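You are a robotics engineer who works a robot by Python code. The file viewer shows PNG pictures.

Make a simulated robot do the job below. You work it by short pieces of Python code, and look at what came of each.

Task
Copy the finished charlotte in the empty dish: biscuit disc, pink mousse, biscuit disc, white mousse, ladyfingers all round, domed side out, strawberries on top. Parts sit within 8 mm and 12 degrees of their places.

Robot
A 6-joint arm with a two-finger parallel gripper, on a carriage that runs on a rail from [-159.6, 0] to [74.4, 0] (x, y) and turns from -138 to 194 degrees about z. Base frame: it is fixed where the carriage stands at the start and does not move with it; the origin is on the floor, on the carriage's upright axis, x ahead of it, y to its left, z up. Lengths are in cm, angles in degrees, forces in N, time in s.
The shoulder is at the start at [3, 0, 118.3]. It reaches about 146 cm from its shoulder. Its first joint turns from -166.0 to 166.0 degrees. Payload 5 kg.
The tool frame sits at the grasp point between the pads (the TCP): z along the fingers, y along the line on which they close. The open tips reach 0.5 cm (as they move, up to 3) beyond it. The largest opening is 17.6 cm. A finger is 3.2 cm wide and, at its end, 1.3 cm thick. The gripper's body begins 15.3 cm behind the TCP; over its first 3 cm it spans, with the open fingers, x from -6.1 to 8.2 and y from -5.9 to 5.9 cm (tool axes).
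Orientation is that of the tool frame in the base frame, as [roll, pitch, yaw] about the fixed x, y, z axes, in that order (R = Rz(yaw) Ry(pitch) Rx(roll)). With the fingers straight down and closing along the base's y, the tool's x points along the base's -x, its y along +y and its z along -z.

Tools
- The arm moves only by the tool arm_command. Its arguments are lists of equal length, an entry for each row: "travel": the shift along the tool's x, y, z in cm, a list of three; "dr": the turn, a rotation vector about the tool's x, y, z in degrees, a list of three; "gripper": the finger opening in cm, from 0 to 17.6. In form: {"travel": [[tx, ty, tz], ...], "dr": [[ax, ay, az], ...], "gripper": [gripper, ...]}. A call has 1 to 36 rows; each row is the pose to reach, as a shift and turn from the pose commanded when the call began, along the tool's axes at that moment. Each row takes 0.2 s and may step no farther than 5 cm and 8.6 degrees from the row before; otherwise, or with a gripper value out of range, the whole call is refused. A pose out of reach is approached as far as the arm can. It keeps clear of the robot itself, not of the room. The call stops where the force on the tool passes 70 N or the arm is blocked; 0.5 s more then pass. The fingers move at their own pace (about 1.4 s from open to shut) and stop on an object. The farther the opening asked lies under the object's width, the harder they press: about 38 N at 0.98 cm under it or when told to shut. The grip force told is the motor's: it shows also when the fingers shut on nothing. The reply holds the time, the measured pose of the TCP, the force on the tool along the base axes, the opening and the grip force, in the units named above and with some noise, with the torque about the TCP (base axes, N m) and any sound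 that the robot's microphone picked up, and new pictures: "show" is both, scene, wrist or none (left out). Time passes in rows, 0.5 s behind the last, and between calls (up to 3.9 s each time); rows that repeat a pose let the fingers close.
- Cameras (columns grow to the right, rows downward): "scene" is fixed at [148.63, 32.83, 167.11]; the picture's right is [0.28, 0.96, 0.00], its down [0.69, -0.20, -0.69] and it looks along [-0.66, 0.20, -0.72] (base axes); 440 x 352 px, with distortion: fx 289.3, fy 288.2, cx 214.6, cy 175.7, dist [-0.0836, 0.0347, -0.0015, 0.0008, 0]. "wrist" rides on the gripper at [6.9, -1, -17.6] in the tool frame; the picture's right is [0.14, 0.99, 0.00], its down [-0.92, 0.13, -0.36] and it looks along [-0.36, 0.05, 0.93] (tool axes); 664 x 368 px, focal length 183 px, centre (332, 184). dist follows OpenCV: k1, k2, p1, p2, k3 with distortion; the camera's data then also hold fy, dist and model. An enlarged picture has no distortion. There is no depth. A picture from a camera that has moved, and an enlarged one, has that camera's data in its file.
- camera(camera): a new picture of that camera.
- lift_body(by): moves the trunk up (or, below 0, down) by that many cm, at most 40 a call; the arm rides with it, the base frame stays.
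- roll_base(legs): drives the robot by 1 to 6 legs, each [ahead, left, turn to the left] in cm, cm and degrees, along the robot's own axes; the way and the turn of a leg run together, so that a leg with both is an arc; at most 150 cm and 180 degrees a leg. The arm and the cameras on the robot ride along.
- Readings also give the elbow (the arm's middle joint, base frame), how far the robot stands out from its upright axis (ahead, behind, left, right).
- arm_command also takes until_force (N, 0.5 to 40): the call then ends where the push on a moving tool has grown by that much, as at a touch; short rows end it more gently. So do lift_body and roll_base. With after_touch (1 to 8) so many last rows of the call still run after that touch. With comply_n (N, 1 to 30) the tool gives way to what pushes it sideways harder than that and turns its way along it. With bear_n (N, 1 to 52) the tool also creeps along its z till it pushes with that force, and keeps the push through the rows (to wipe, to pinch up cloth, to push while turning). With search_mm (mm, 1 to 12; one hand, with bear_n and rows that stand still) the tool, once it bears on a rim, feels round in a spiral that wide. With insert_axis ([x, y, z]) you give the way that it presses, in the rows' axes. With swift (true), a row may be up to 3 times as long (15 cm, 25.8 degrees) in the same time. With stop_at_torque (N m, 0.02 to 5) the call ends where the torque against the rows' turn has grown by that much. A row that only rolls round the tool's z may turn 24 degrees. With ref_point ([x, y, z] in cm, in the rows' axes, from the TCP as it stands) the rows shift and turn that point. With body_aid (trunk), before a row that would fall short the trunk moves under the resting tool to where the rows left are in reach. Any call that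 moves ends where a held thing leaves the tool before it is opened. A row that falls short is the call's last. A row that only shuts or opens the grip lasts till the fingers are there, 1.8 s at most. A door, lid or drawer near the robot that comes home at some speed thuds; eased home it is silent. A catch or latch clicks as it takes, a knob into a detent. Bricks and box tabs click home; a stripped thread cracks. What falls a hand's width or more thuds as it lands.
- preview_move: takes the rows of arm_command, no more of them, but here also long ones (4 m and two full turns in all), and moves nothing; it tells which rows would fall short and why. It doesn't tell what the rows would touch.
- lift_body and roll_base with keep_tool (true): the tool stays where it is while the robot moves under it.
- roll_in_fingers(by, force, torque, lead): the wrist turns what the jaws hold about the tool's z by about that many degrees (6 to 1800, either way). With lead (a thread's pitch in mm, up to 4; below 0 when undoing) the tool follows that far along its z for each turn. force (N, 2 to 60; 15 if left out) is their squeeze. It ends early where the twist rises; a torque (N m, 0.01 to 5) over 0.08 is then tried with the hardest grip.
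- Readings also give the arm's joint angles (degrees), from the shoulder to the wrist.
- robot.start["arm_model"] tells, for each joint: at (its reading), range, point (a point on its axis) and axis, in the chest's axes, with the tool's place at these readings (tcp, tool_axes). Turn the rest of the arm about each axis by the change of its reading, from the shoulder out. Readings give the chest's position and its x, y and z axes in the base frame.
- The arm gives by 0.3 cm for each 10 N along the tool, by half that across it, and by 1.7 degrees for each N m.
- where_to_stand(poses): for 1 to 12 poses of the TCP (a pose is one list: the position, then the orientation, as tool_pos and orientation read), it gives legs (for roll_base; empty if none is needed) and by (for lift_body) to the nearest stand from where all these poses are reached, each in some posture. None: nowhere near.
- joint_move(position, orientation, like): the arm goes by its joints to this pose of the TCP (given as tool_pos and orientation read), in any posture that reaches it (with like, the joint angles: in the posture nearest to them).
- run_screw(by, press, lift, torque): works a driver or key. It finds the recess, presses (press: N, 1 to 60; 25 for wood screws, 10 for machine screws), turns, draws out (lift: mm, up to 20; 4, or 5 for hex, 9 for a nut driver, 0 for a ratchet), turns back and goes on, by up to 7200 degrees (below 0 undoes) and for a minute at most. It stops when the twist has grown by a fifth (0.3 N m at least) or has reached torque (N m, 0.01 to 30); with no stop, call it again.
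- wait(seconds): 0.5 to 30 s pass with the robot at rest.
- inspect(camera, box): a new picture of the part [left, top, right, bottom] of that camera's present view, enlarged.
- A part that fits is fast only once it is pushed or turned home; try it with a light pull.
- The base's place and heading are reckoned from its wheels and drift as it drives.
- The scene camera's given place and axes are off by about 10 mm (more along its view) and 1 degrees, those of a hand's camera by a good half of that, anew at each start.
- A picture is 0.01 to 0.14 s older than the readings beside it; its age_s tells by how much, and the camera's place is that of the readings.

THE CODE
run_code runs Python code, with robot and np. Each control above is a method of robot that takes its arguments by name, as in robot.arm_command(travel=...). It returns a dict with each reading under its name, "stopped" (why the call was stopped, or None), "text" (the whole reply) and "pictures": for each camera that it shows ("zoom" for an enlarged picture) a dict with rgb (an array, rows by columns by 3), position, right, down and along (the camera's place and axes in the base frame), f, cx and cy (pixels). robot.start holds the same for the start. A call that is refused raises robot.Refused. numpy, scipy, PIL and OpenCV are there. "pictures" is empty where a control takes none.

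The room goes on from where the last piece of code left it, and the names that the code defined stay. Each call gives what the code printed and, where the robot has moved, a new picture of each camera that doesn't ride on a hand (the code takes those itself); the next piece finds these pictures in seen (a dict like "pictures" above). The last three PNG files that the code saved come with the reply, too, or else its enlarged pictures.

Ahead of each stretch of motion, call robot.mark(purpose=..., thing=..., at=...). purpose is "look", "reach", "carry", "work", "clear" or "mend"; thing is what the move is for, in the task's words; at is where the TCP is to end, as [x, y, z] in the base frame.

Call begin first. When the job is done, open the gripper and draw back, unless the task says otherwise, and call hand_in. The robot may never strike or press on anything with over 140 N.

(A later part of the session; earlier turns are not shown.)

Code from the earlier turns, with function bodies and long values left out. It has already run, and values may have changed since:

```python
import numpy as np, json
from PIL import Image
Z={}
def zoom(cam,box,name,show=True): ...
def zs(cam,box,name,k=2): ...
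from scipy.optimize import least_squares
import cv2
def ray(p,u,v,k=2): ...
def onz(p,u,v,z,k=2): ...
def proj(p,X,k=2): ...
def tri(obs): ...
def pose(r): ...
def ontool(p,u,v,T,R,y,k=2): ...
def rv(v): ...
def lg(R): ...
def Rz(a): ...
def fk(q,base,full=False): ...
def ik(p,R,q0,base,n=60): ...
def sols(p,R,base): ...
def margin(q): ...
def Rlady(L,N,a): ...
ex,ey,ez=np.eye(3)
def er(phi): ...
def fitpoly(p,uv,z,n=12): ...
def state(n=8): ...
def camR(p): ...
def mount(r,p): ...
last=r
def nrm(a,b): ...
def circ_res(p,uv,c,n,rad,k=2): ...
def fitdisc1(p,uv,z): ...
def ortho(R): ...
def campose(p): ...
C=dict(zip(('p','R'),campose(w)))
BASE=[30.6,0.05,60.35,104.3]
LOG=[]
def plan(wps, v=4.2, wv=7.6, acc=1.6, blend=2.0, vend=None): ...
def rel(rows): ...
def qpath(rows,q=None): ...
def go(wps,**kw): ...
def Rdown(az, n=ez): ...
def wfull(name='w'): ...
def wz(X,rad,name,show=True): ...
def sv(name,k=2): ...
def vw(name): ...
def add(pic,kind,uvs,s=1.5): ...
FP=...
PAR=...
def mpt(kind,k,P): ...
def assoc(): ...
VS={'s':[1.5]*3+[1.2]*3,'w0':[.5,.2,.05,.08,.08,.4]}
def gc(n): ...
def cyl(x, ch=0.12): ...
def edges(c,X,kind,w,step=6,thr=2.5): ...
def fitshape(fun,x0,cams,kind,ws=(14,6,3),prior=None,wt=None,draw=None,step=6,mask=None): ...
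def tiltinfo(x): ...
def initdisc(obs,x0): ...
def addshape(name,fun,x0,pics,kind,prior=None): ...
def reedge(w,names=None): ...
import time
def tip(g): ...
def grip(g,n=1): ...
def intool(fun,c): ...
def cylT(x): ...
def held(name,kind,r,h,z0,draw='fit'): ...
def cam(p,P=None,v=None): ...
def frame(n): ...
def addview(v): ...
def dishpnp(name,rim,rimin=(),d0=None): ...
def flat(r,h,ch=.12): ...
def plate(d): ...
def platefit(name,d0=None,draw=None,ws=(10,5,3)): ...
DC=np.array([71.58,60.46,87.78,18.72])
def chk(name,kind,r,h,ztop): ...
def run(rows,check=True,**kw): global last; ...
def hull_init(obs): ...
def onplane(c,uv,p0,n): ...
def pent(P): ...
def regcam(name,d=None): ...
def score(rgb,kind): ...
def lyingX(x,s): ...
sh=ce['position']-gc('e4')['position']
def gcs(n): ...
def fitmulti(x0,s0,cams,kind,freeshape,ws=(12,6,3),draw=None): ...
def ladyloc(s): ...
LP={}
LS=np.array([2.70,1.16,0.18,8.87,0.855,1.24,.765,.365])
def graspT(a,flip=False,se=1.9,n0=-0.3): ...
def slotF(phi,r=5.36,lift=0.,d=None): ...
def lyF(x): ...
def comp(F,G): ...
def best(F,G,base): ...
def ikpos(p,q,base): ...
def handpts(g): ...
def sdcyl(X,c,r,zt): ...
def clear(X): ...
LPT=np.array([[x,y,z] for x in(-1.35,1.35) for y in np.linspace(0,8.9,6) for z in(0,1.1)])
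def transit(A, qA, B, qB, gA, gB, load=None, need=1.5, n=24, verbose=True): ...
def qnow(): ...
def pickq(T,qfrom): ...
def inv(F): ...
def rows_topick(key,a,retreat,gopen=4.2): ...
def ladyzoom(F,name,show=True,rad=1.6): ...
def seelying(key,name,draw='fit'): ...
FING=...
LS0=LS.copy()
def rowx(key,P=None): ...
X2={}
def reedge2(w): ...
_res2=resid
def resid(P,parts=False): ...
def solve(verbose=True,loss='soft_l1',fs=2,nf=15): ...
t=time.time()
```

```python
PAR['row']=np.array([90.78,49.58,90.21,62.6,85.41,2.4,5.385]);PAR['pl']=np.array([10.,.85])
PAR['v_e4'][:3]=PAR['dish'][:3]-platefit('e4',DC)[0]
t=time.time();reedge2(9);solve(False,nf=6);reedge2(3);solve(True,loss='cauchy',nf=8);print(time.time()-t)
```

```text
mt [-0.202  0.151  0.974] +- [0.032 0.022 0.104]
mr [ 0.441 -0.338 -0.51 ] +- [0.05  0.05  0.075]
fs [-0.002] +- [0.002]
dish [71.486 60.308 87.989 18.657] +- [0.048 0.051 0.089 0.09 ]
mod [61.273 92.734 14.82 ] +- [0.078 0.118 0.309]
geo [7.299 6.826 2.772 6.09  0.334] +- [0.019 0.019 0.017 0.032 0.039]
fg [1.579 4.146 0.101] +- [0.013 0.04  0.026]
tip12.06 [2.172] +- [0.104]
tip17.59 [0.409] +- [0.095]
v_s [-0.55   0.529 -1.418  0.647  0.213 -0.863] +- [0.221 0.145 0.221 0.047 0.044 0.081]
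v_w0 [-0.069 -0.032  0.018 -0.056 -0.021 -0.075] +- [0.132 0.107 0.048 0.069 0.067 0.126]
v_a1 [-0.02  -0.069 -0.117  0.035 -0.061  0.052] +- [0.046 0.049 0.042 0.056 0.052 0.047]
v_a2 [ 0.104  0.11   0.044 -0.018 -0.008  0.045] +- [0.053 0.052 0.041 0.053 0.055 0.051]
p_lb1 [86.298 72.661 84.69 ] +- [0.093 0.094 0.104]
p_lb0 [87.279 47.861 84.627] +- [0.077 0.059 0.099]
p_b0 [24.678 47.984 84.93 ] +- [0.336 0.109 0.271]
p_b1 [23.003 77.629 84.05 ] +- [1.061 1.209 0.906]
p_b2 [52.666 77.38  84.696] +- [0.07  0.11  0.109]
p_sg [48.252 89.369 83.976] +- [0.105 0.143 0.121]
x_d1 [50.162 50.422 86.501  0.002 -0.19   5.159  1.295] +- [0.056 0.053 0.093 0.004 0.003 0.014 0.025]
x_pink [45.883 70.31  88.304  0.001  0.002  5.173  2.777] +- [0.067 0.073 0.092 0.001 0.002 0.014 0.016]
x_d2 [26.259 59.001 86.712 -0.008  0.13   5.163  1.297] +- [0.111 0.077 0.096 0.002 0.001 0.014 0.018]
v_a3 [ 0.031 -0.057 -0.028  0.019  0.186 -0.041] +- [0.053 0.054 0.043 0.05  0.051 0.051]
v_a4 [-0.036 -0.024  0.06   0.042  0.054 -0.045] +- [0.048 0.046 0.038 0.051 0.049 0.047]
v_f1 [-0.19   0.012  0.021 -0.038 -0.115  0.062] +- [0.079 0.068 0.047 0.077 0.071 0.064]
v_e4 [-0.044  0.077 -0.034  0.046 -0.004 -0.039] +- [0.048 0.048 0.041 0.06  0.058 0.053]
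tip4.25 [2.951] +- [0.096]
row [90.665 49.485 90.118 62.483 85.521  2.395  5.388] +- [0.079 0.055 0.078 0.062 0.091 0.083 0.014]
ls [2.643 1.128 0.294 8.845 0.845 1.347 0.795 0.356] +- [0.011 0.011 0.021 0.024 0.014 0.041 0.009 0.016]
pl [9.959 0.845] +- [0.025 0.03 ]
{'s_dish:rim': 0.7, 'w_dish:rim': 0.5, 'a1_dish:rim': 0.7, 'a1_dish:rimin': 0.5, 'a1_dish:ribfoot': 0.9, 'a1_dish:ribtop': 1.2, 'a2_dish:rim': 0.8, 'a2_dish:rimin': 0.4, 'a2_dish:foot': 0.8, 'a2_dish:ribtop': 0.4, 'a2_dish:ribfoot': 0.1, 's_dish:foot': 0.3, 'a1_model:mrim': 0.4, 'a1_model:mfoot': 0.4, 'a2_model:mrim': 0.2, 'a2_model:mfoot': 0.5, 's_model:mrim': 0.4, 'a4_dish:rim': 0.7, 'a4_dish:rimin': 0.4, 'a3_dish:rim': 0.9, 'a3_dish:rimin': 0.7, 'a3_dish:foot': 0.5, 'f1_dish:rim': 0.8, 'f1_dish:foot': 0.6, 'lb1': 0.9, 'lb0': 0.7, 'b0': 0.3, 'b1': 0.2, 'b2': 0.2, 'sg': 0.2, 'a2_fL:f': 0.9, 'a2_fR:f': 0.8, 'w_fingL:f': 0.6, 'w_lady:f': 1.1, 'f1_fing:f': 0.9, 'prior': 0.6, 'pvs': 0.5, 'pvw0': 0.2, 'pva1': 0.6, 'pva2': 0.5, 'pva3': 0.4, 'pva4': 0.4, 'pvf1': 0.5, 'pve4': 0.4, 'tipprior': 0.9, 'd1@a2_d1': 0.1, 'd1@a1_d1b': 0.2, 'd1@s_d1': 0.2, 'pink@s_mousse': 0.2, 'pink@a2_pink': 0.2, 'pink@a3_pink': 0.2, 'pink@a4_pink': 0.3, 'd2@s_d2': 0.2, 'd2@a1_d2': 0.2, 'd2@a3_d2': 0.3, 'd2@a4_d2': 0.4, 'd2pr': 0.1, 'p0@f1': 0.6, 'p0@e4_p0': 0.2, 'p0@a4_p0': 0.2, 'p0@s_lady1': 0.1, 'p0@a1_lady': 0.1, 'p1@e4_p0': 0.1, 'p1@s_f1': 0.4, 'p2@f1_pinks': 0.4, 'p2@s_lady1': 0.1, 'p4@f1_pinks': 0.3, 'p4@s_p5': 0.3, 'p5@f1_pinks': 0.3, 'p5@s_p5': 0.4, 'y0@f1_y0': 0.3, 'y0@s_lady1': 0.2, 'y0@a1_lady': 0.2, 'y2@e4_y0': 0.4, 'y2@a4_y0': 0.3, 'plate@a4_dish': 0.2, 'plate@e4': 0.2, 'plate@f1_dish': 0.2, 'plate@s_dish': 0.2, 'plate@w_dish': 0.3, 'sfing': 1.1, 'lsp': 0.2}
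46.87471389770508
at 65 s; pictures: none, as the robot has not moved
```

```python
LS=PAR['ls'].copy();Ln=LS[3]
for k in LP:LP[k]=rowx(k)
DC=PAR['dish'].copy();PH=DC[3]-15;HW=PAR['geo'][2]
def platefit(name,d0=None,draw=None,ws=(10,5,3)):
    d0=PAR['dish'] if d0 is None else d0
    return fitshape(lambda x:cyl(np.r_[x[0],x[1],x[2]-HW,0,0,PAR['pl']],.15),d0[:3],[gc(name)],'bg',draw=draw,ws=ws,prior=lambda x:(x[2:]-d0[2])*5)
def slotF(phi,r=5.36,lift=0.,d=None):
    d=PAR['dish'] if d is None else d
    N=er(phi);return np.array([d[0],d[1],d[2]-HW+lift])+r*N,np.c_[np.cross(ez,N),ez,N]
c=gc('f1');print('true-cmd f1',c['T']-C['p'],np.degrees(lg(c['R']@C['R'].T)))
for v,i in(('a1',0),('a2',1),('a3',3),('a4',4)):print(v,gc(v)['T']-LOG[i]['cp'])
x,info=fitshape(lambda x:lyingX(x,LS),LP['p0'],[c],'pink',ws=(6,3),step=4,draw='fit');print(x,x-LP['p0'],info)
def apexin(F,c):
    # pad's lower corner in the ladyfinger's frame: across, distance from round tip, height over flat face
    a=(c['T']+c['R']@[-1.6,0,2.96]-F[0])@F[1];return np.array([a[0],Ln-a[1],a[2]])
print(apexin(lyF(LP['p0']),c),apexin(lyF(x),c))
for uv in [(430,353),(430,396),(750,396),(750,440)]:print('rail',Ln-(onz(gc('f1_fing'),*uv,LP['p0'][2])-LP['p0'][:3])@er(92.4))
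```

```text
true-cmd f1 [-0.062 -0.151  0.176] [ 0.191 -0.004 -0.089]
a1 [-0.017 -0.113 -0.14 ]
a2 [ 0.08   0.015 -0.091]
a3 [ 0.002 -0.082 -0.078]
a4 [-0.02   0.011 -0.006]
[90.654 49.478 85.502  2.381] [-0.012 -0.008 -0.019 -0.014] [(152, 0.24)]
[0.036 1.647 0.222] [0.046 1.64  0.241]
rail 2.512791948435412
rail 1.9970728668281872
rail 2.529723164745601
rail 1.9979002018163916
at 65 s; pictures: fit.png
```

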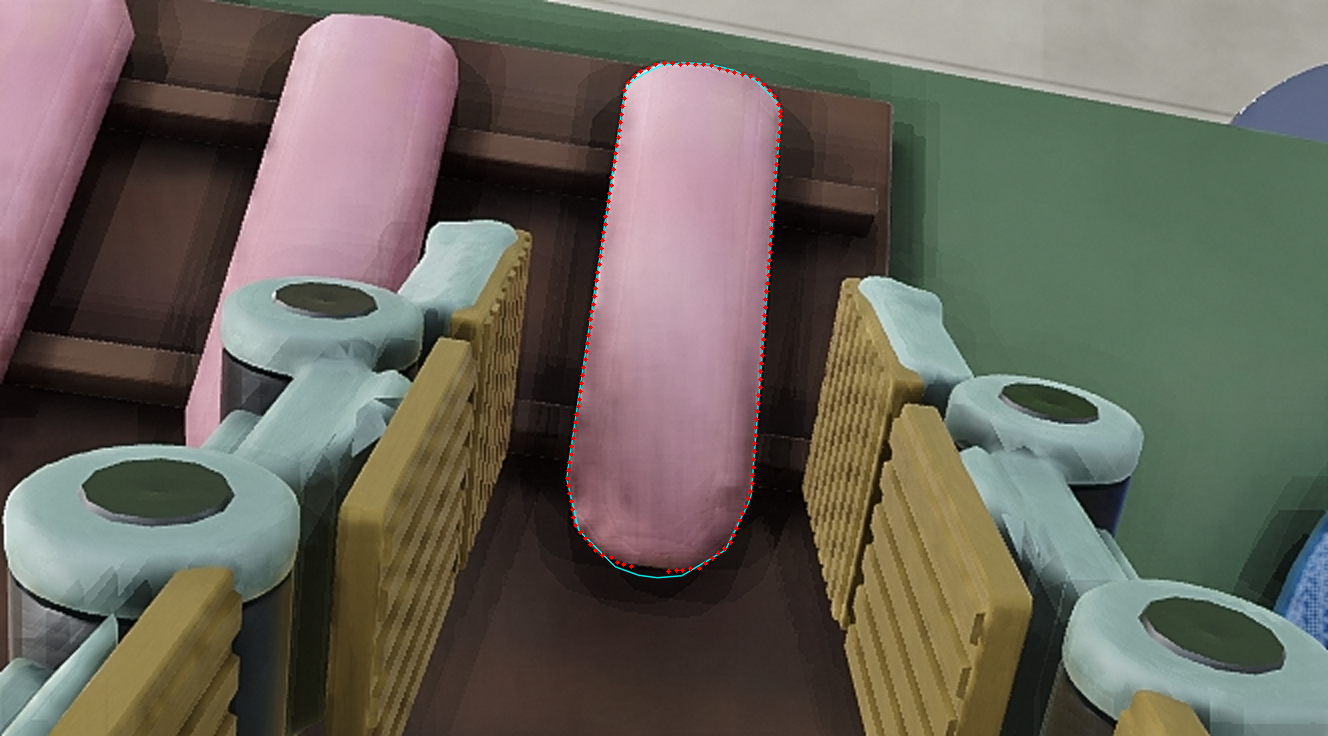

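```python
def finishgrasp(F,c,a,n0=-.3,se=1.87,g=2.25):
    ap=apexin(F,c);s0=se+n0/np.tan(np.radians(a));dv=F[1]@np.array([-ap[0],ap[1]-s0,n0-ap[2]]);print('apex',ap,'move',dv)
    assert np.linalg.norm(dv)<1.3
    p0=C['p'].copy();g0=C['g']
    run([(p0+dv*.7,C['R'],g0),(p0+dv,C['R'],g0),(p0+dv,C['R'],g),(p0+dv,C['R'],g)])
def inhand(name,H0,kind,draw=None,free=False,ws=(8,4,3)):
    # H0: ladyfinger frame in the tool frame. returns the fitted one
    c=gc(name);piv=np.array([0,Ln-1.6,.15]);X0=ladyloc(LS)
    def FF(x):
        Rr=rv(np.radians(x[3:]));return H0[0]+H0[1]@(x[:3]+piv-Rr@piv),H0[1]@Rr
    def fun(x):
        p,R=FF(x);return c['T']+(p+X0@R.T)@c['R'].T
    x,info=fitshape(fun,np.zeros(6),[c],kind,ws=ws,step=4,prior=lambda x:x*np.array([5,8,8,.5,2,.5]),draw=draw)
    return FF(x),x,info
def handzoom(H,name,show=False):
    T,R=campose(robot.camera(camera='wrist')['pictures']['wrist']);return ladyzoom(comp((T,R),H),name,show)
finishgrasp(lyF(LP['p0']),c,52)
H0=inv(graspT(52,se=1.87));handzoom(H0,'g1');H,x,info=inhand('g1',H0,'pink',draw='fit');print(x,info)
zs('scene',[200,185,250,225],'s_tmp')
```

```text
apex [0.036 1.647 0.222] move [-0.036  0.01  -0.522]
t 66.0 n 4 pos [90.44, 58.23, 88.36] err [0.05, -0.24, 0.29] rot [0.21, 0.11, 0.04] g 2.59 11.3 F [-0.1, 0.4, 0.2] q [  6.  60.  65. -29.  99. -30.]  
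[ 0.017 -0.075 -0.    -0.474 -0.058  0.01 ] [(138, 0.27)]
at 66 s; pictures: scene, fit.png, s_tmp.png
```

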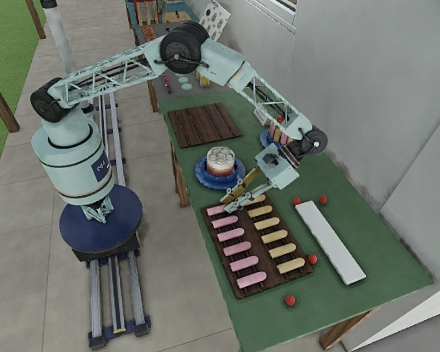

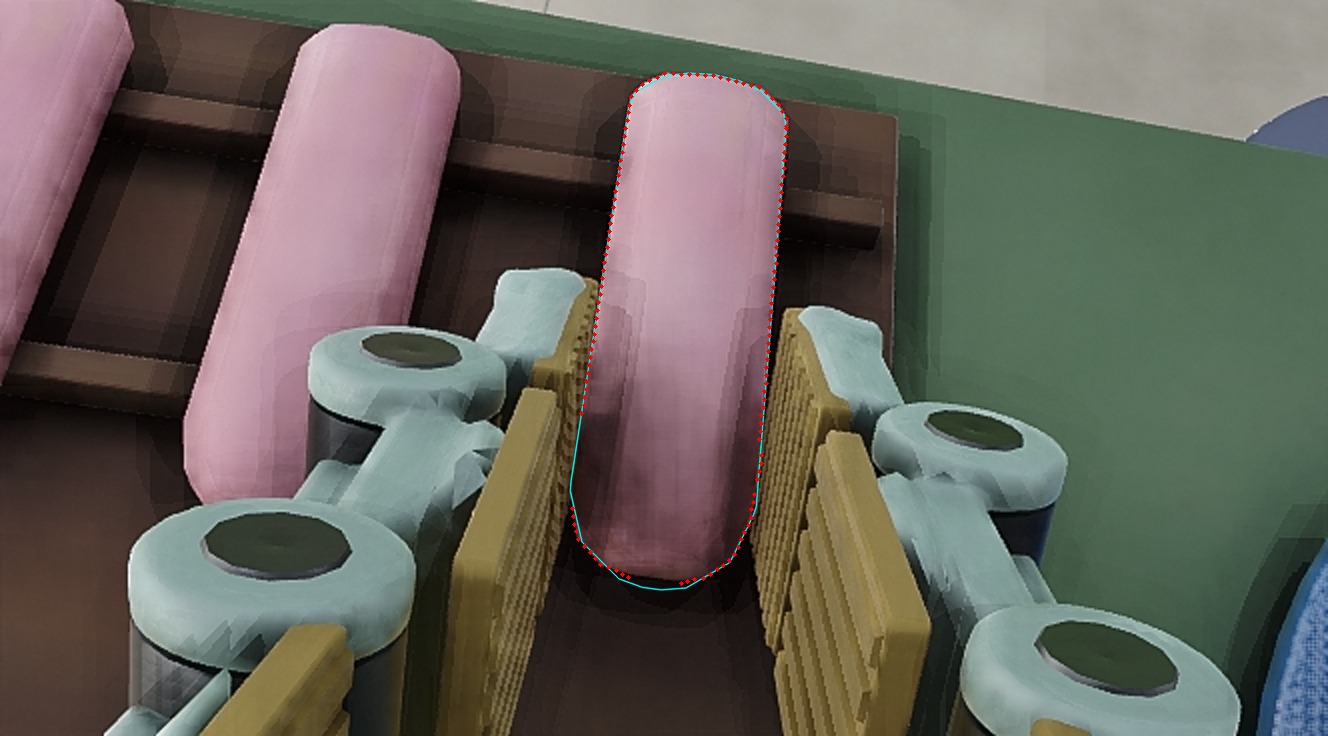

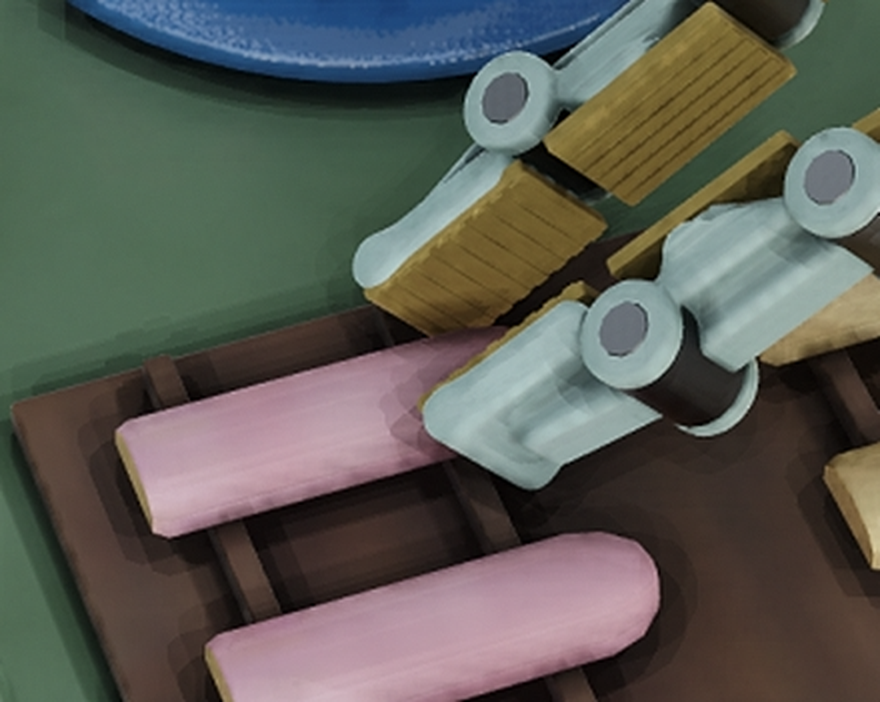

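```python
OFF=np.array([-.03,-.08,.08])
def rows_toslot(phi,H,r=5.9,lift=3.4,sign=None,verbose=True):
    G=inv(H);load=H[0]+LPT@H[1].T
    E=comp(slotF(phi,r,lift),G);E=(E[0]-OFF,E[1]);B=(E[0]+er(phi)*1.5+ez*2.0,E[1])
    A=(C['p']+[0,0,3.],C['R']);qA=ik(*A,qnow(),BASE)[0];out=[]
    for qB in sols(*B,BASE):
        if margin(qB)<1.2 or (sign and np.sign(qB[4])!=sign):continue
        try:W=transit(A,qA,B,qB,C['g'],C['g'],load,verbose=verbose)
        except Exception as e:print('no path',qB.round());continue
        rows=plan([(A[0],A[1],C['g'])]+W+[(B[0],B[1],C['g']),(E[0],E[1],C['g'])],vend=.6,acc=1.3,blend=2.5);out.append((len(rows),qB,rows))
        if verbose:print(len(rows),qB.round(),[round(float(clear(p+np.r_[handpts(2.6),load]@R.T)),1) for p,R,g in rows])
    out.sort(key=lambda t:t[0]);return out,E
out,E=rows_toslot(PH+270,H)
for n,qB,rows in out:print(qpath(rows).round().astype(int));print(robot.preview_move(**rel(rows[:36]))['text'])
```

```text
arch (np.float64(4.5), 4, np.float64(1.1563191243398814))
21 [  27.   17.  135.   81.   33. -133.] [-1.2, 0.7, 1.5, 1.6, 1.8, 2.0, 2.2, 2.5, 2.8, 3.2, 5.9, 5.2, 4.3, 3.3, 2.5, 1.9, 1.4, 1.0, 0.2, -0.3, -0.5]
arch (np.float64(0.0), 4, np.float64(1.3520573304036567))
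22 [ 27.  17. 135. -99. -33.  47.] [-1.2, 0.7, 1.4, 1.9, 2.3, 2.5, 2.6, 2.6, 2.6, 2.5, 2.5, 2.5, 3.4, 2.8, 2.7, 2.5, 1.9, 1.4, 1.0, 0.3, -0.3, -0.5]
[[   6   60   65  -29   99  -30]
 [   5   60   65  -29   99  -30]
 [   6   59   65  -28  100  -31]
 [   7   56   66  -25   98  -35]
 [   9   54   68  -20   95  -39]
 [  11   51   71  -15   92  -44]
 [  13   48   74  -10   89  -49]
 [  15   45   77   -5   86  -54]
 [  17   43   80    1   82  -59]
 [  20   40   84    6   79  -64]
 [  22   37   89   13   75  -70]
 [  25   35   94   19   71  -76]
 [  27   32   99   26   67  -82]
 [  29   29  106   34   62  -90]
 [  31   26  113   43   56  -98]
 [  32   23  120   52   51 -106]
 [  32   21  126   61   45 -115]
 [  30   19  131   70   40 -123]
 [  28   18  134   77   35 -130]
 [  27   19  135   83   33 -135]
 [  26   19  135   85   33 -137]
 [  26   20  135   85   32 -137]]
every row is in reach
[[  6  60  65 -29  99 -30]
 [  5  60  65 -29  99 -30]
 [  5  59  66 -30  99 -30]
 [  4  55  72 -33  93 -27]
 [  2  51  81 -37  85 -22]
 [  1  46  89 -41  77 -17]
 [  0  42  97 -46  68 -12]
 [  0  37 105 -50  60  -7]
 [  0  33 112 -55  51  -2]
 [  1  28 118 -59  43   2]
 [  2  25 123 -64  34   7]
 [  4  21 127 -68  26  12]
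 [  7  18 131 -72  17  17]
 [ 10  16 133 -76   9  21]
 [ 14  15 135 -69   1  15]
 [ 17  14 136 -87  -8  33]
 [ 20  14 137 -90 -16  37]
 [ 23  15 137 -94 -22  40]
 [ 25  16 136 -96 -27  43]
 [ 26  17 136 -98 -31  45]
 [ 27  18 135 -97 -33  45]
 [ 26  19 135 -95 -33  43]
 [ 26  20 135 -95 -32  43]]
every row is in reach
at 66 s; pictures: scene
```

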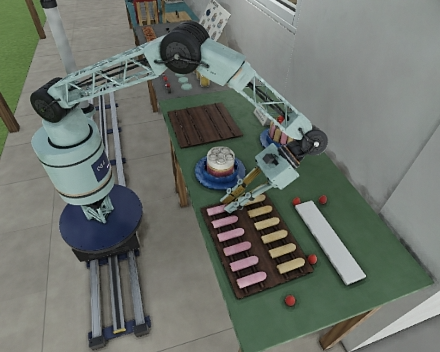

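```python
robot.mark(purpose='carry',thing='pink ladyfinger',at=(E[0]-[0,0,3.2]).tolist())
run(out[0][2])
handzoom(H,'g2');H2,x,info=inhand('g2',H0,'pink',draw='fit');print(x,info)
wz([DC[0],DC[1],88],11,'g2_dish');zs('scene',[185,135,245,195],'s_tmp')
```

```text
t 70.7 n 21 pos [72.23, 51.66, 97.37] err [0.08, -0.18, 0.14] rot [-0.1, -0.04, 0.05] g 2.59 11.3 F [-0.1, -0.8, -0.3] q [  26.   20.  135.   85.   33. -137.]  
[ 0.011 -0.001  0.047 -0.427 -0.018  0.006] [(125, 0.44)]
at 71 s; pictures: scene, fit.png, g2_dish.png, s_tmp.png
```

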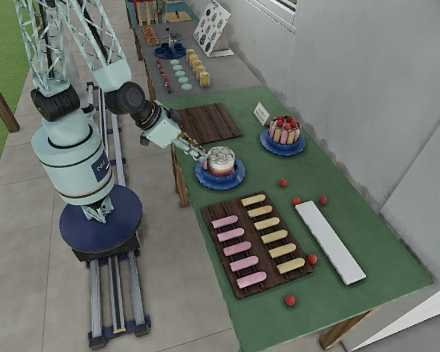

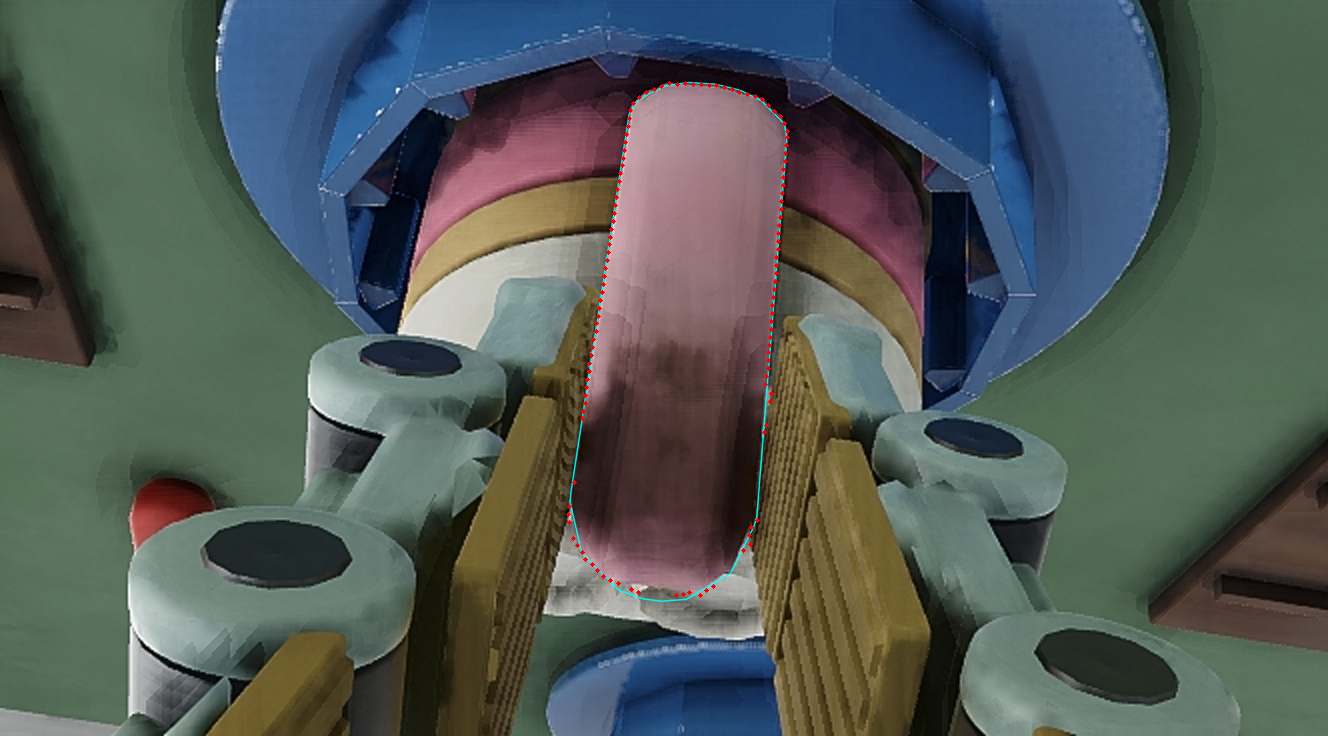

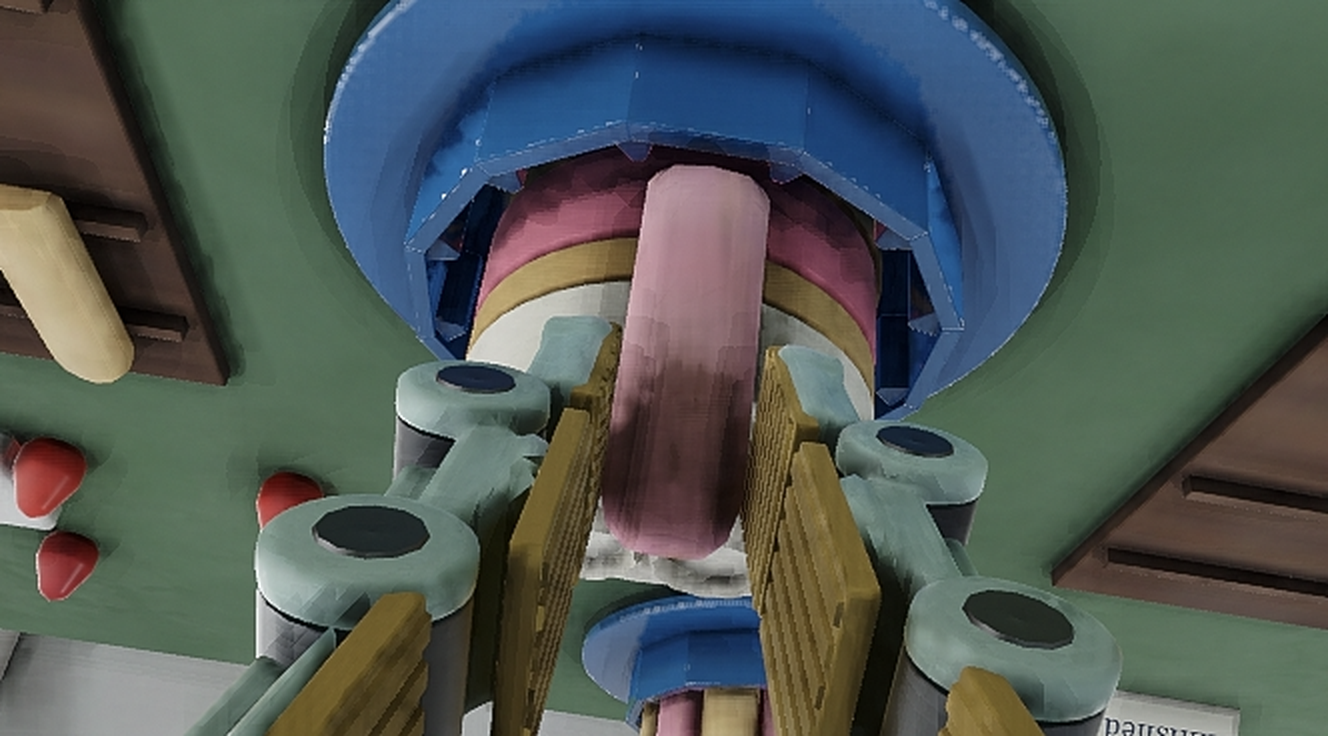

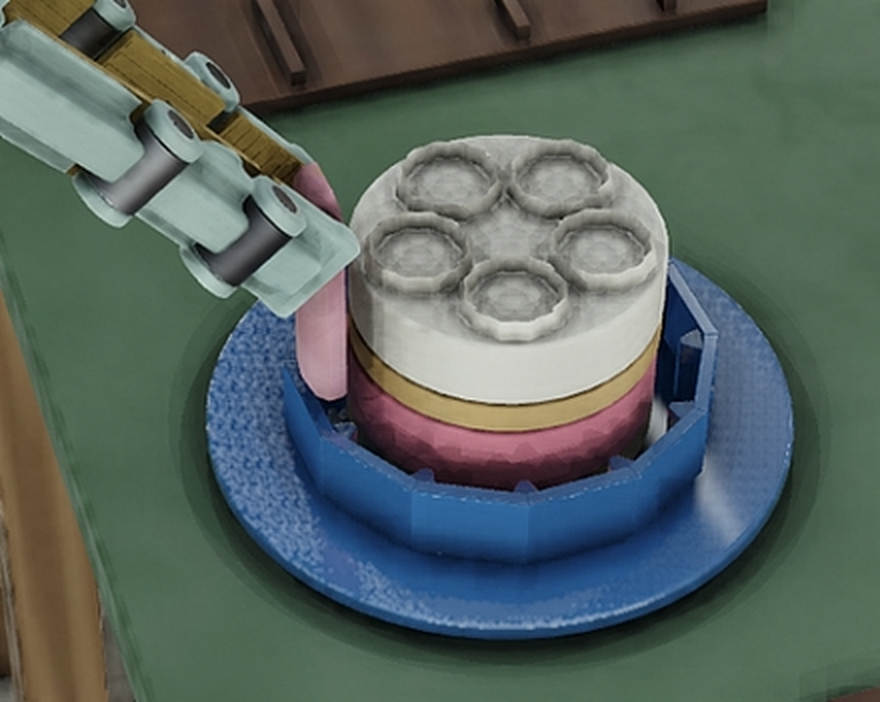

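```python
def platezoom(name,show=False):
    a=np.radians(np.arange(0,360,30));return wz(np.c_[DC[0]+9.6*np.cos(a),DC[1]+9.6*np.sin(a),np.full(12,DC[2]-HW)],1.2,name,show)
def inslot(F,phi,d):
    S=slotF(phi,0,0,d);p=(F[0]-S[0])@S[1];top=(F[0]+F[1]@[0,7.8,0]-S[0])@S[1];r=np.degrees(lg(S[1].T@F[1]))
    return 'foot t %.2f r %.2f lift %.2f | at 7.8: t %.2f r %.2f | yaw %.1f'%(p[0],p[2],p[1],top[0],top[2],r[1])
platezoom('g2_pl');d,info=platefit('g2_pl',draw='fit');print(d,info)
print(dishpnp('g2',[(609,28),(832,61),(993,167),(1036,296),(411,78),(318,187),(335,301),(978,397)],[(604,54),(822,83),(970,181),(1007,296),(426,97),(345,194)]))
c=gc('g2');print(inslot(comp((c['T'],c['R']),H),PH+270,d));print(inslot(comp((c['T'],c['R']),H2),PH+270,d))
def overlay(c,Xs,name,k=3):
    im=np.ascontiguousarray(cv2.resize(c['rgb'],None,fx=k,fy=k,interpolation=cv2.INTER_CUBIC))
    for X in Xs:cv2.polylines(im,[np.round(cv2.convexHull(proj(c,X,k).astype(np.float32))*8).astype(np.int32)],True,(0,255,255),1,cv2.LINE_AA,3)
    Image.fromarray(im).save(name+'.png')
cs=regcam('s_tmp');F=comp((c['T']+DC[:3]-d,c['R']),H)
overlay(cs,[F[0]+ladyloc(LS)@F[1].T,np.array([mpt('rim',k,PAR) for k in range(12)])],'ov')
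```

```text
[71.643 60.312 87.965] [(146, 0.24)]
(array([71.636, 60.194, 88.034, 18.36 ]), np.float64(6.193129477534171))
foot t -0.05 r 6.01 lift 3.48 | at 7.8: t -0.06 r 6.00 | yaw 0.0
foot t -0.06 r 6.05 lift 3.55 | at 7.8: t -0.06 r 6.05 | yaw 0.1
at 71 s; pictures: fit.png, ov.png
```

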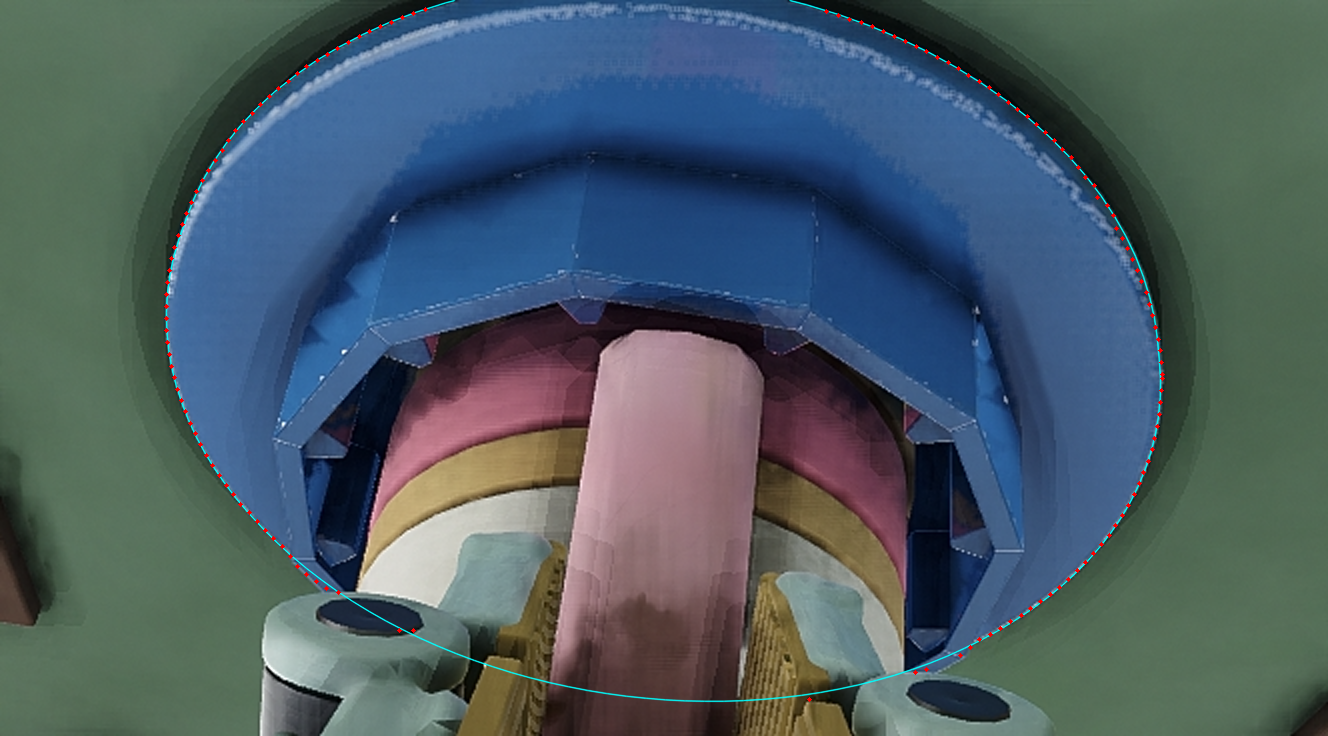

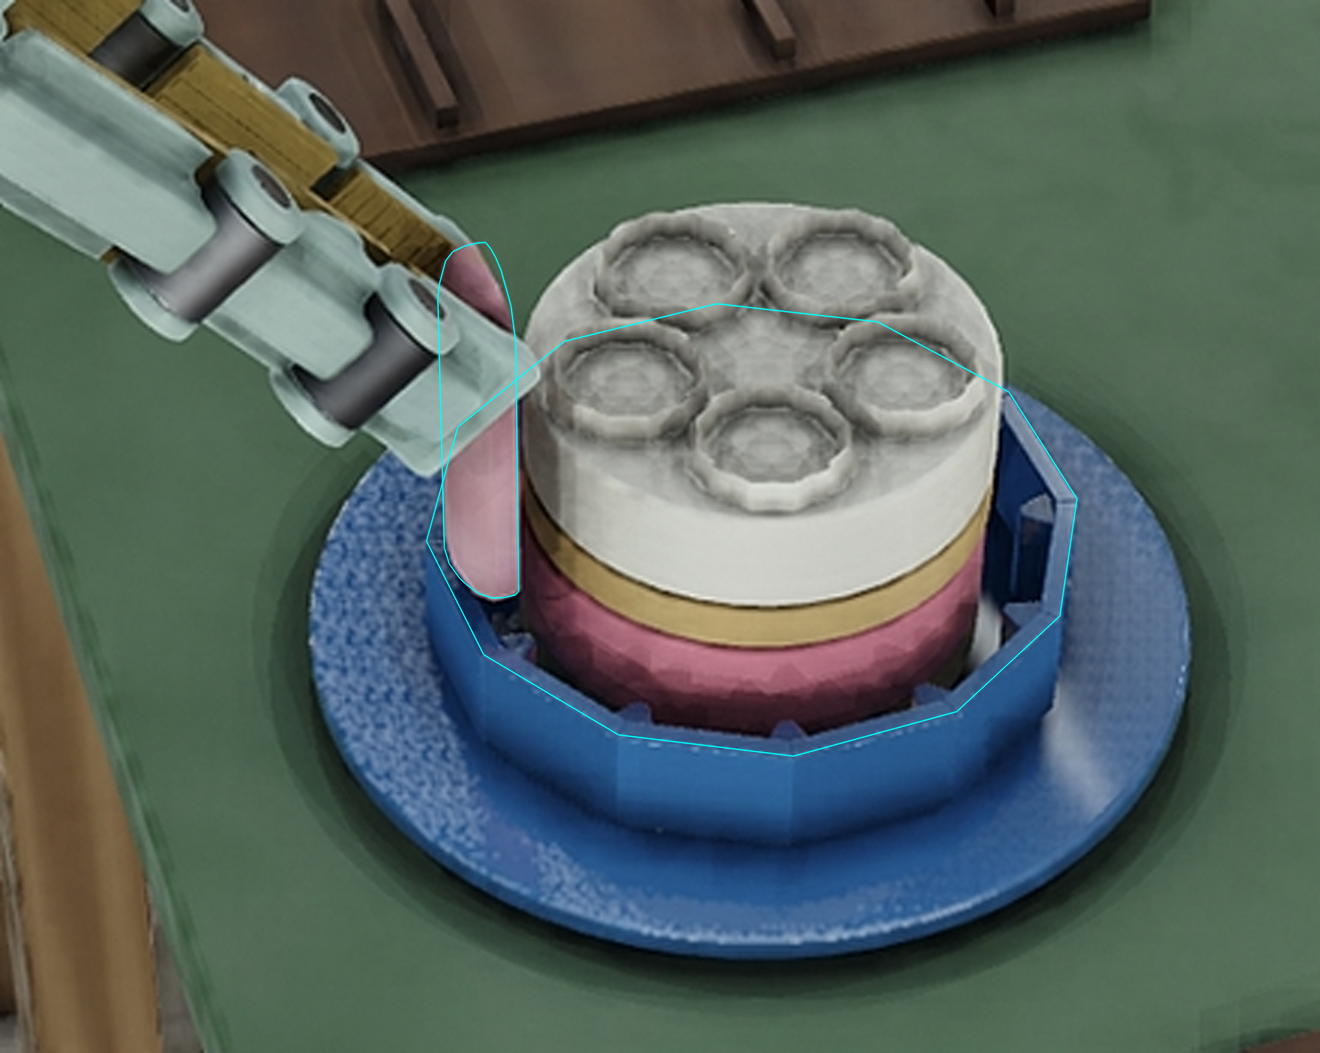

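```python
def insert(phi,H,c,d,lift,r=5.36,t=0.,g=None):
    F=comp((c['T'],c['R']),H);S=slotF(phi,0,0,d);p=(F[0]-S[0])@S[1]
    dv=S[1]@np.array([t-p[0],0,r-p[2]]);assert np.linalg.norm(dv)<1.3
    # take out lean about the foot
    dR=lg(S[1]@F[1].T);dR=dR if np.degrees(np.linalg.norm(dR))>.6 else dR*0;assert np.degrees(np.linalg.norm(dR))<6
    Rr=rv(dR);arm=c['T']-F[0];p1=C['p']+dv+Rr@arm-arm;R1=Rr@C['R'];g=C['g']
    rows=plan([(p1+[0,0,min(0,3.25-p[1])],R1,g)],v=.6,acc=.5,vend=.4)
    keep=dict(C);C['p'],C['R']=rows[-1][0],R1
    rows+=plan([(p1+[0,0,lift-p[1]],R1,g)],v=.5,acc=.4,vend=.3);C.update(keep)
    return run(rows,until_force=2.5)
insert(PH+270,H,c,d,0.4)
def look(phi,H,name,kind,sbox=[185,135,245,195]):
    handzoom(H,name);H2,x,info=inhand(name,H,kind,draw='fit');print('slip',x,info)
    platezoom(name+'_pl');d,info=platefit(name+'_pl');c=gc(name);print('dish',d,info)
    print(inslot(comp((c['T'],c['R']),H),phi,d));print(inslot(comp((c['T'],c['R']),H2),phi,d))
    zs('scene',sbox,'s_tmp');return H2,c,d
H2,c,d=look(PH+270,H,'g3','pink')
```

```text
t 73.0 n 10 pos [72.22, 52.44, 94.14] err [-0.05, -0.06, 0.16] rot [-0.02, 0.03, 0.05] g 2.59 11.0 F [-0.2, -0.1, -1.0] q [  25.   23.  136.   92.   32. -144.]  
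slip [ 0.     0.195 -0.067 19.896  0.092  0.529] [(88, 0.5)]
dish [71.491 60.347 87.982] [(136, 0.23)]
foot t 0.02 r 5.26 lift 0.41 | at 7.8: t 0.03 r 5.26 | yaw 0.0
foot t 0.09 r 2.74 lift 1.09 | at 7.8: t 0.02 r 5.39 | yaw 0.1
at 73 s; pictures: scene, fit.png, s_tmp.png
```

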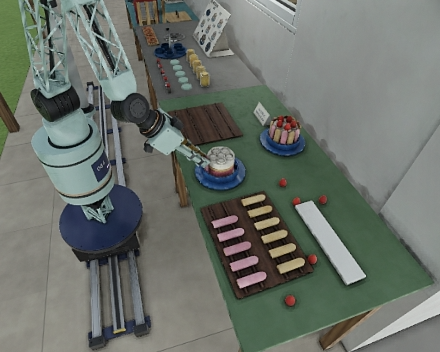

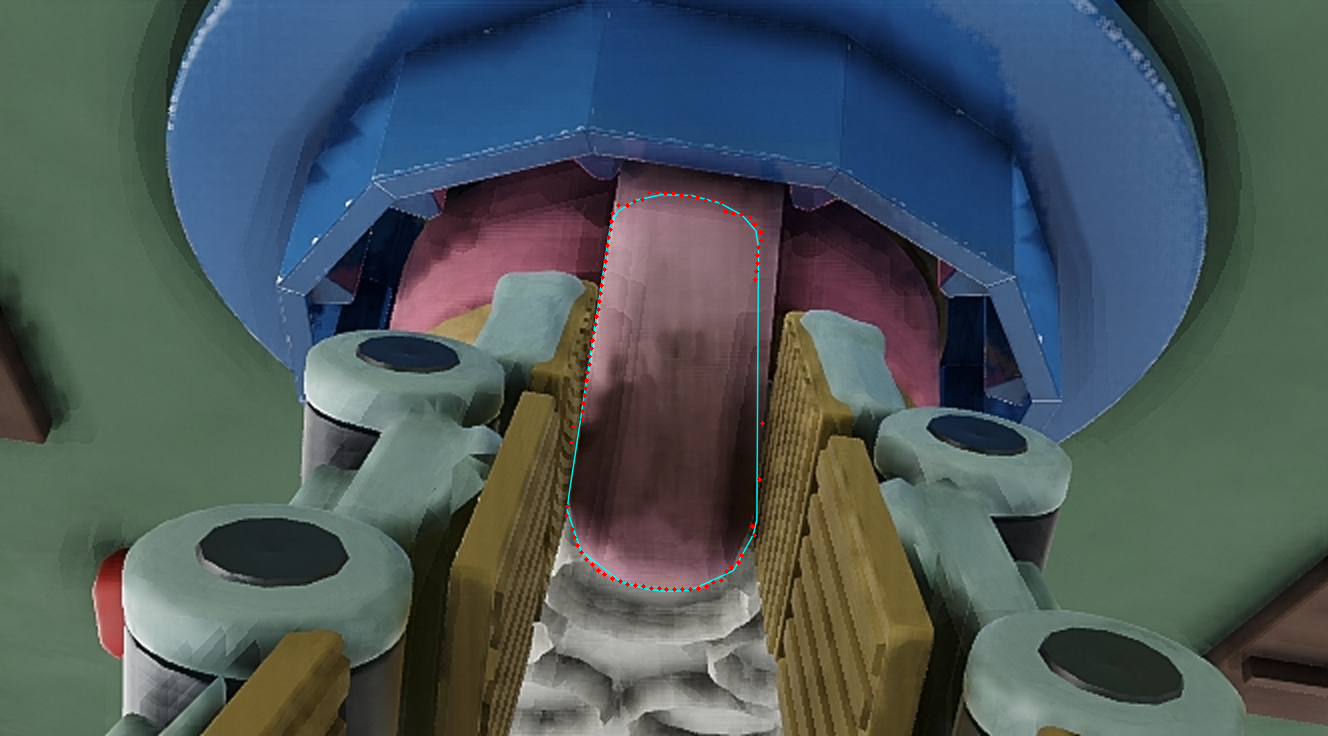

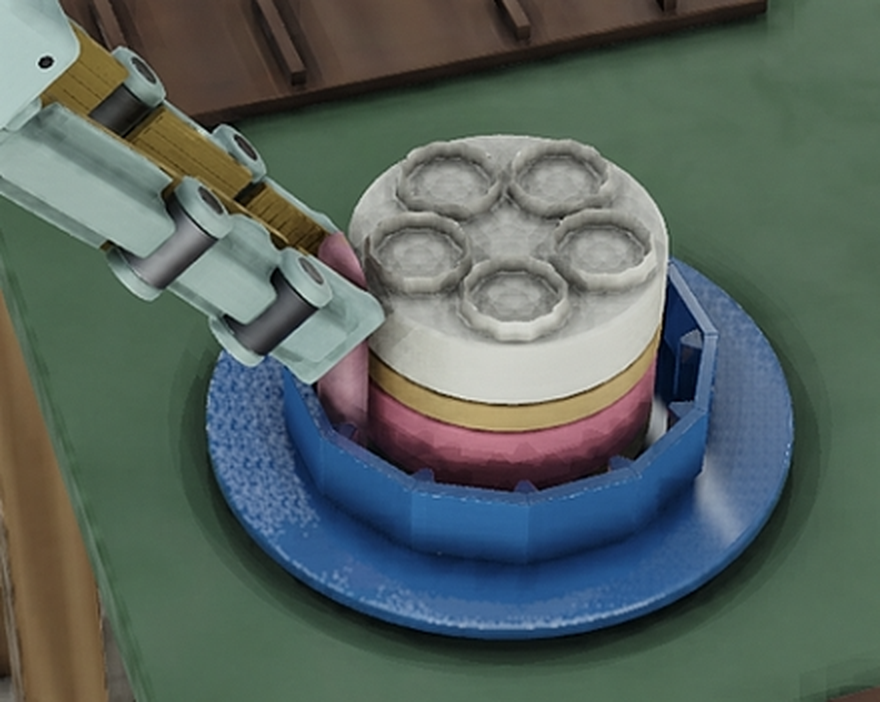

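```python
robot.mark(purpose='clear',thing='pink ladyfinger',at=C['p'].tolist())
grip(3.5)
def standing(x,phi,d):
    # x: t, r, lift, lean out (deg), lean sideways, yaw
    S=slotF(phi,0,0,d);R=S[1]@rv(np.radians([x[3],x[5],x[4]]));return S[0]+S[1]@[x[0],x[2],x[1]],R
def after(phi,name,sbox=[185,135,245,195]):
    platezoom(name+'_pl');d,info=platefit(name+'_pl');F=slotF(phi,5.33,0,d);ladyzoom(F,name,False);c=gc(name)
    overlay(c,[F[0]+ladyloc(LS)@F[1].T],'ov',2);zs('scene',sbox,'s_tmp');print('off',c['T']+DC[:3]-d-C['p'])
after(PH+270,'g4')
```

```text
t 73.8 n 1 pos [72.23, 52.44, 94.18] err [-0.05, -0.06, 0.2] rot [-0.05, -0.01, 0.03] g 3.43 0.1 F [0.6, 0.2, 0.8] q [  25.   23.  136.   92.   32. -144.]  
off [-0.034 -0.071  0.165]
at 74 s; pictures: scene, ov.png, s_tmp.png
```

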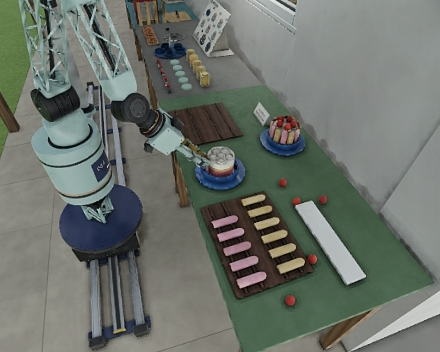

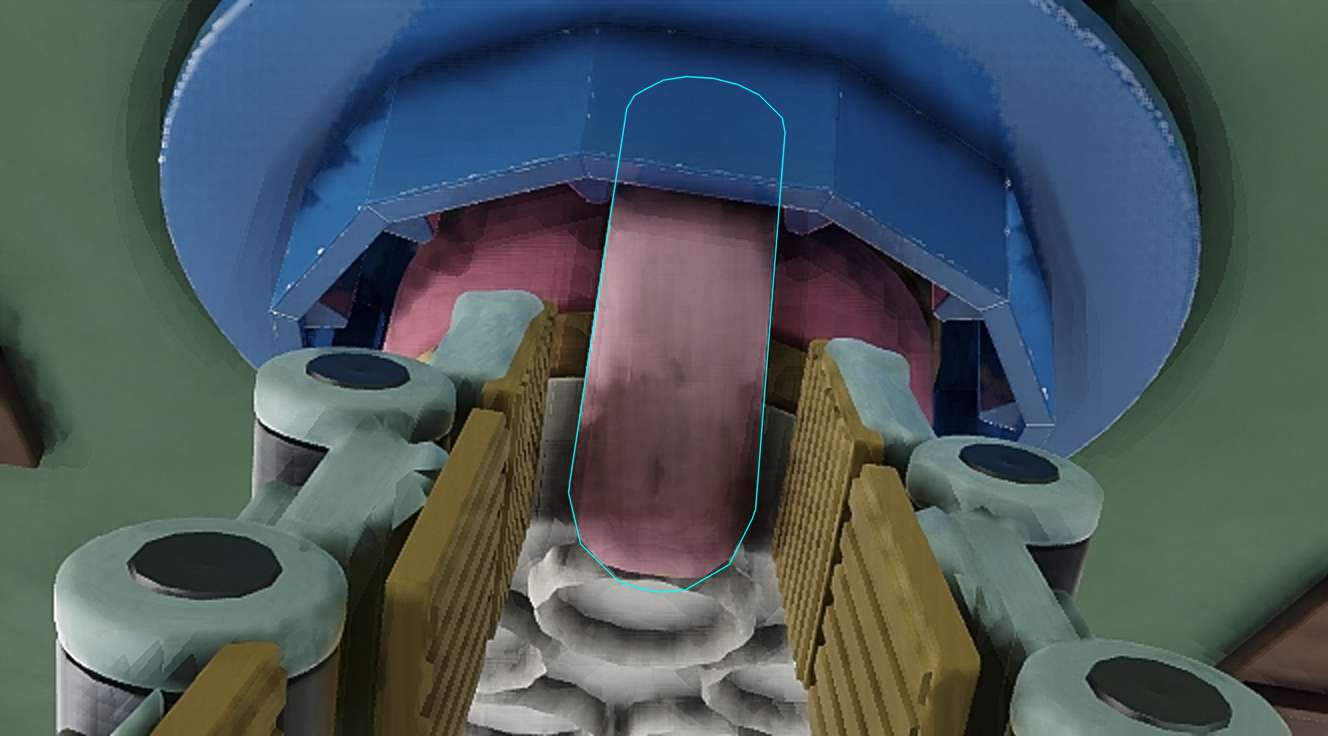

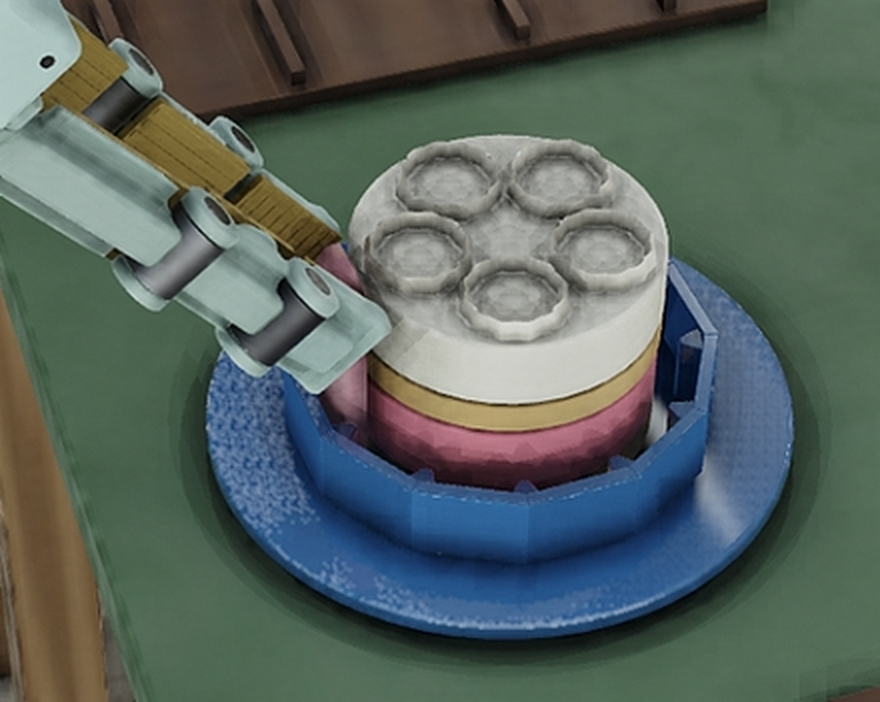

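```python
OFF=np.array([-.05,-.11,.16])
def back(): return -C['R'][:,2]*3+ez*1.2
def reach(key,a,retreat=None):
    rows,T=rows_topick(key,a,back() if retreat is None else retreat)
    pv=robot.preview_move(**rel(rows[:36]))['text'];assert 'every row is in reach' in pv,pv
    robot.mark(purpose='reach',thing=('pink' if key[0]=='p' else 'yellow')+' ladyfinger',at=T[0].round(1).tolist())
    run(rows);assert not last['stopped']
    return seelying(key,'k1')
def take(key,a,x,c):
    global H0
    finishgrasp(lyF(x),c,a);assert 2.45<last['grip_width']<2.75 and last['finger_force']>7
    H0=inv(graspT(a,se=1.87));handzoom(H0,'k2');H,x,info=inhand('k2',H0,'pink' if key[0]=='p' else 'yellow',draw='fit2');print('in hand',x,info)
    return H
x,c=reach('p1',52)
```

```text
arch (np.float64(0.0), 0, np.float64(1.510630883400239))
t 78.5 n 22 pos [96.01, 58.45, 89.13] err [0.19, 0.0, 0.38] rot [0.08, -0.23, -0.06] g 4.17 0.1 F [0.1, -0.7, -0.2] q [  8.  64.  56. -31. 102. -34.]  
seen [96.173 49.699 85.665  2.258] [(154, 0.26)] vs expected [-0.111 -0.121 -0.073 -0.136]
at 79 s; pictures: scene, fit.png
```

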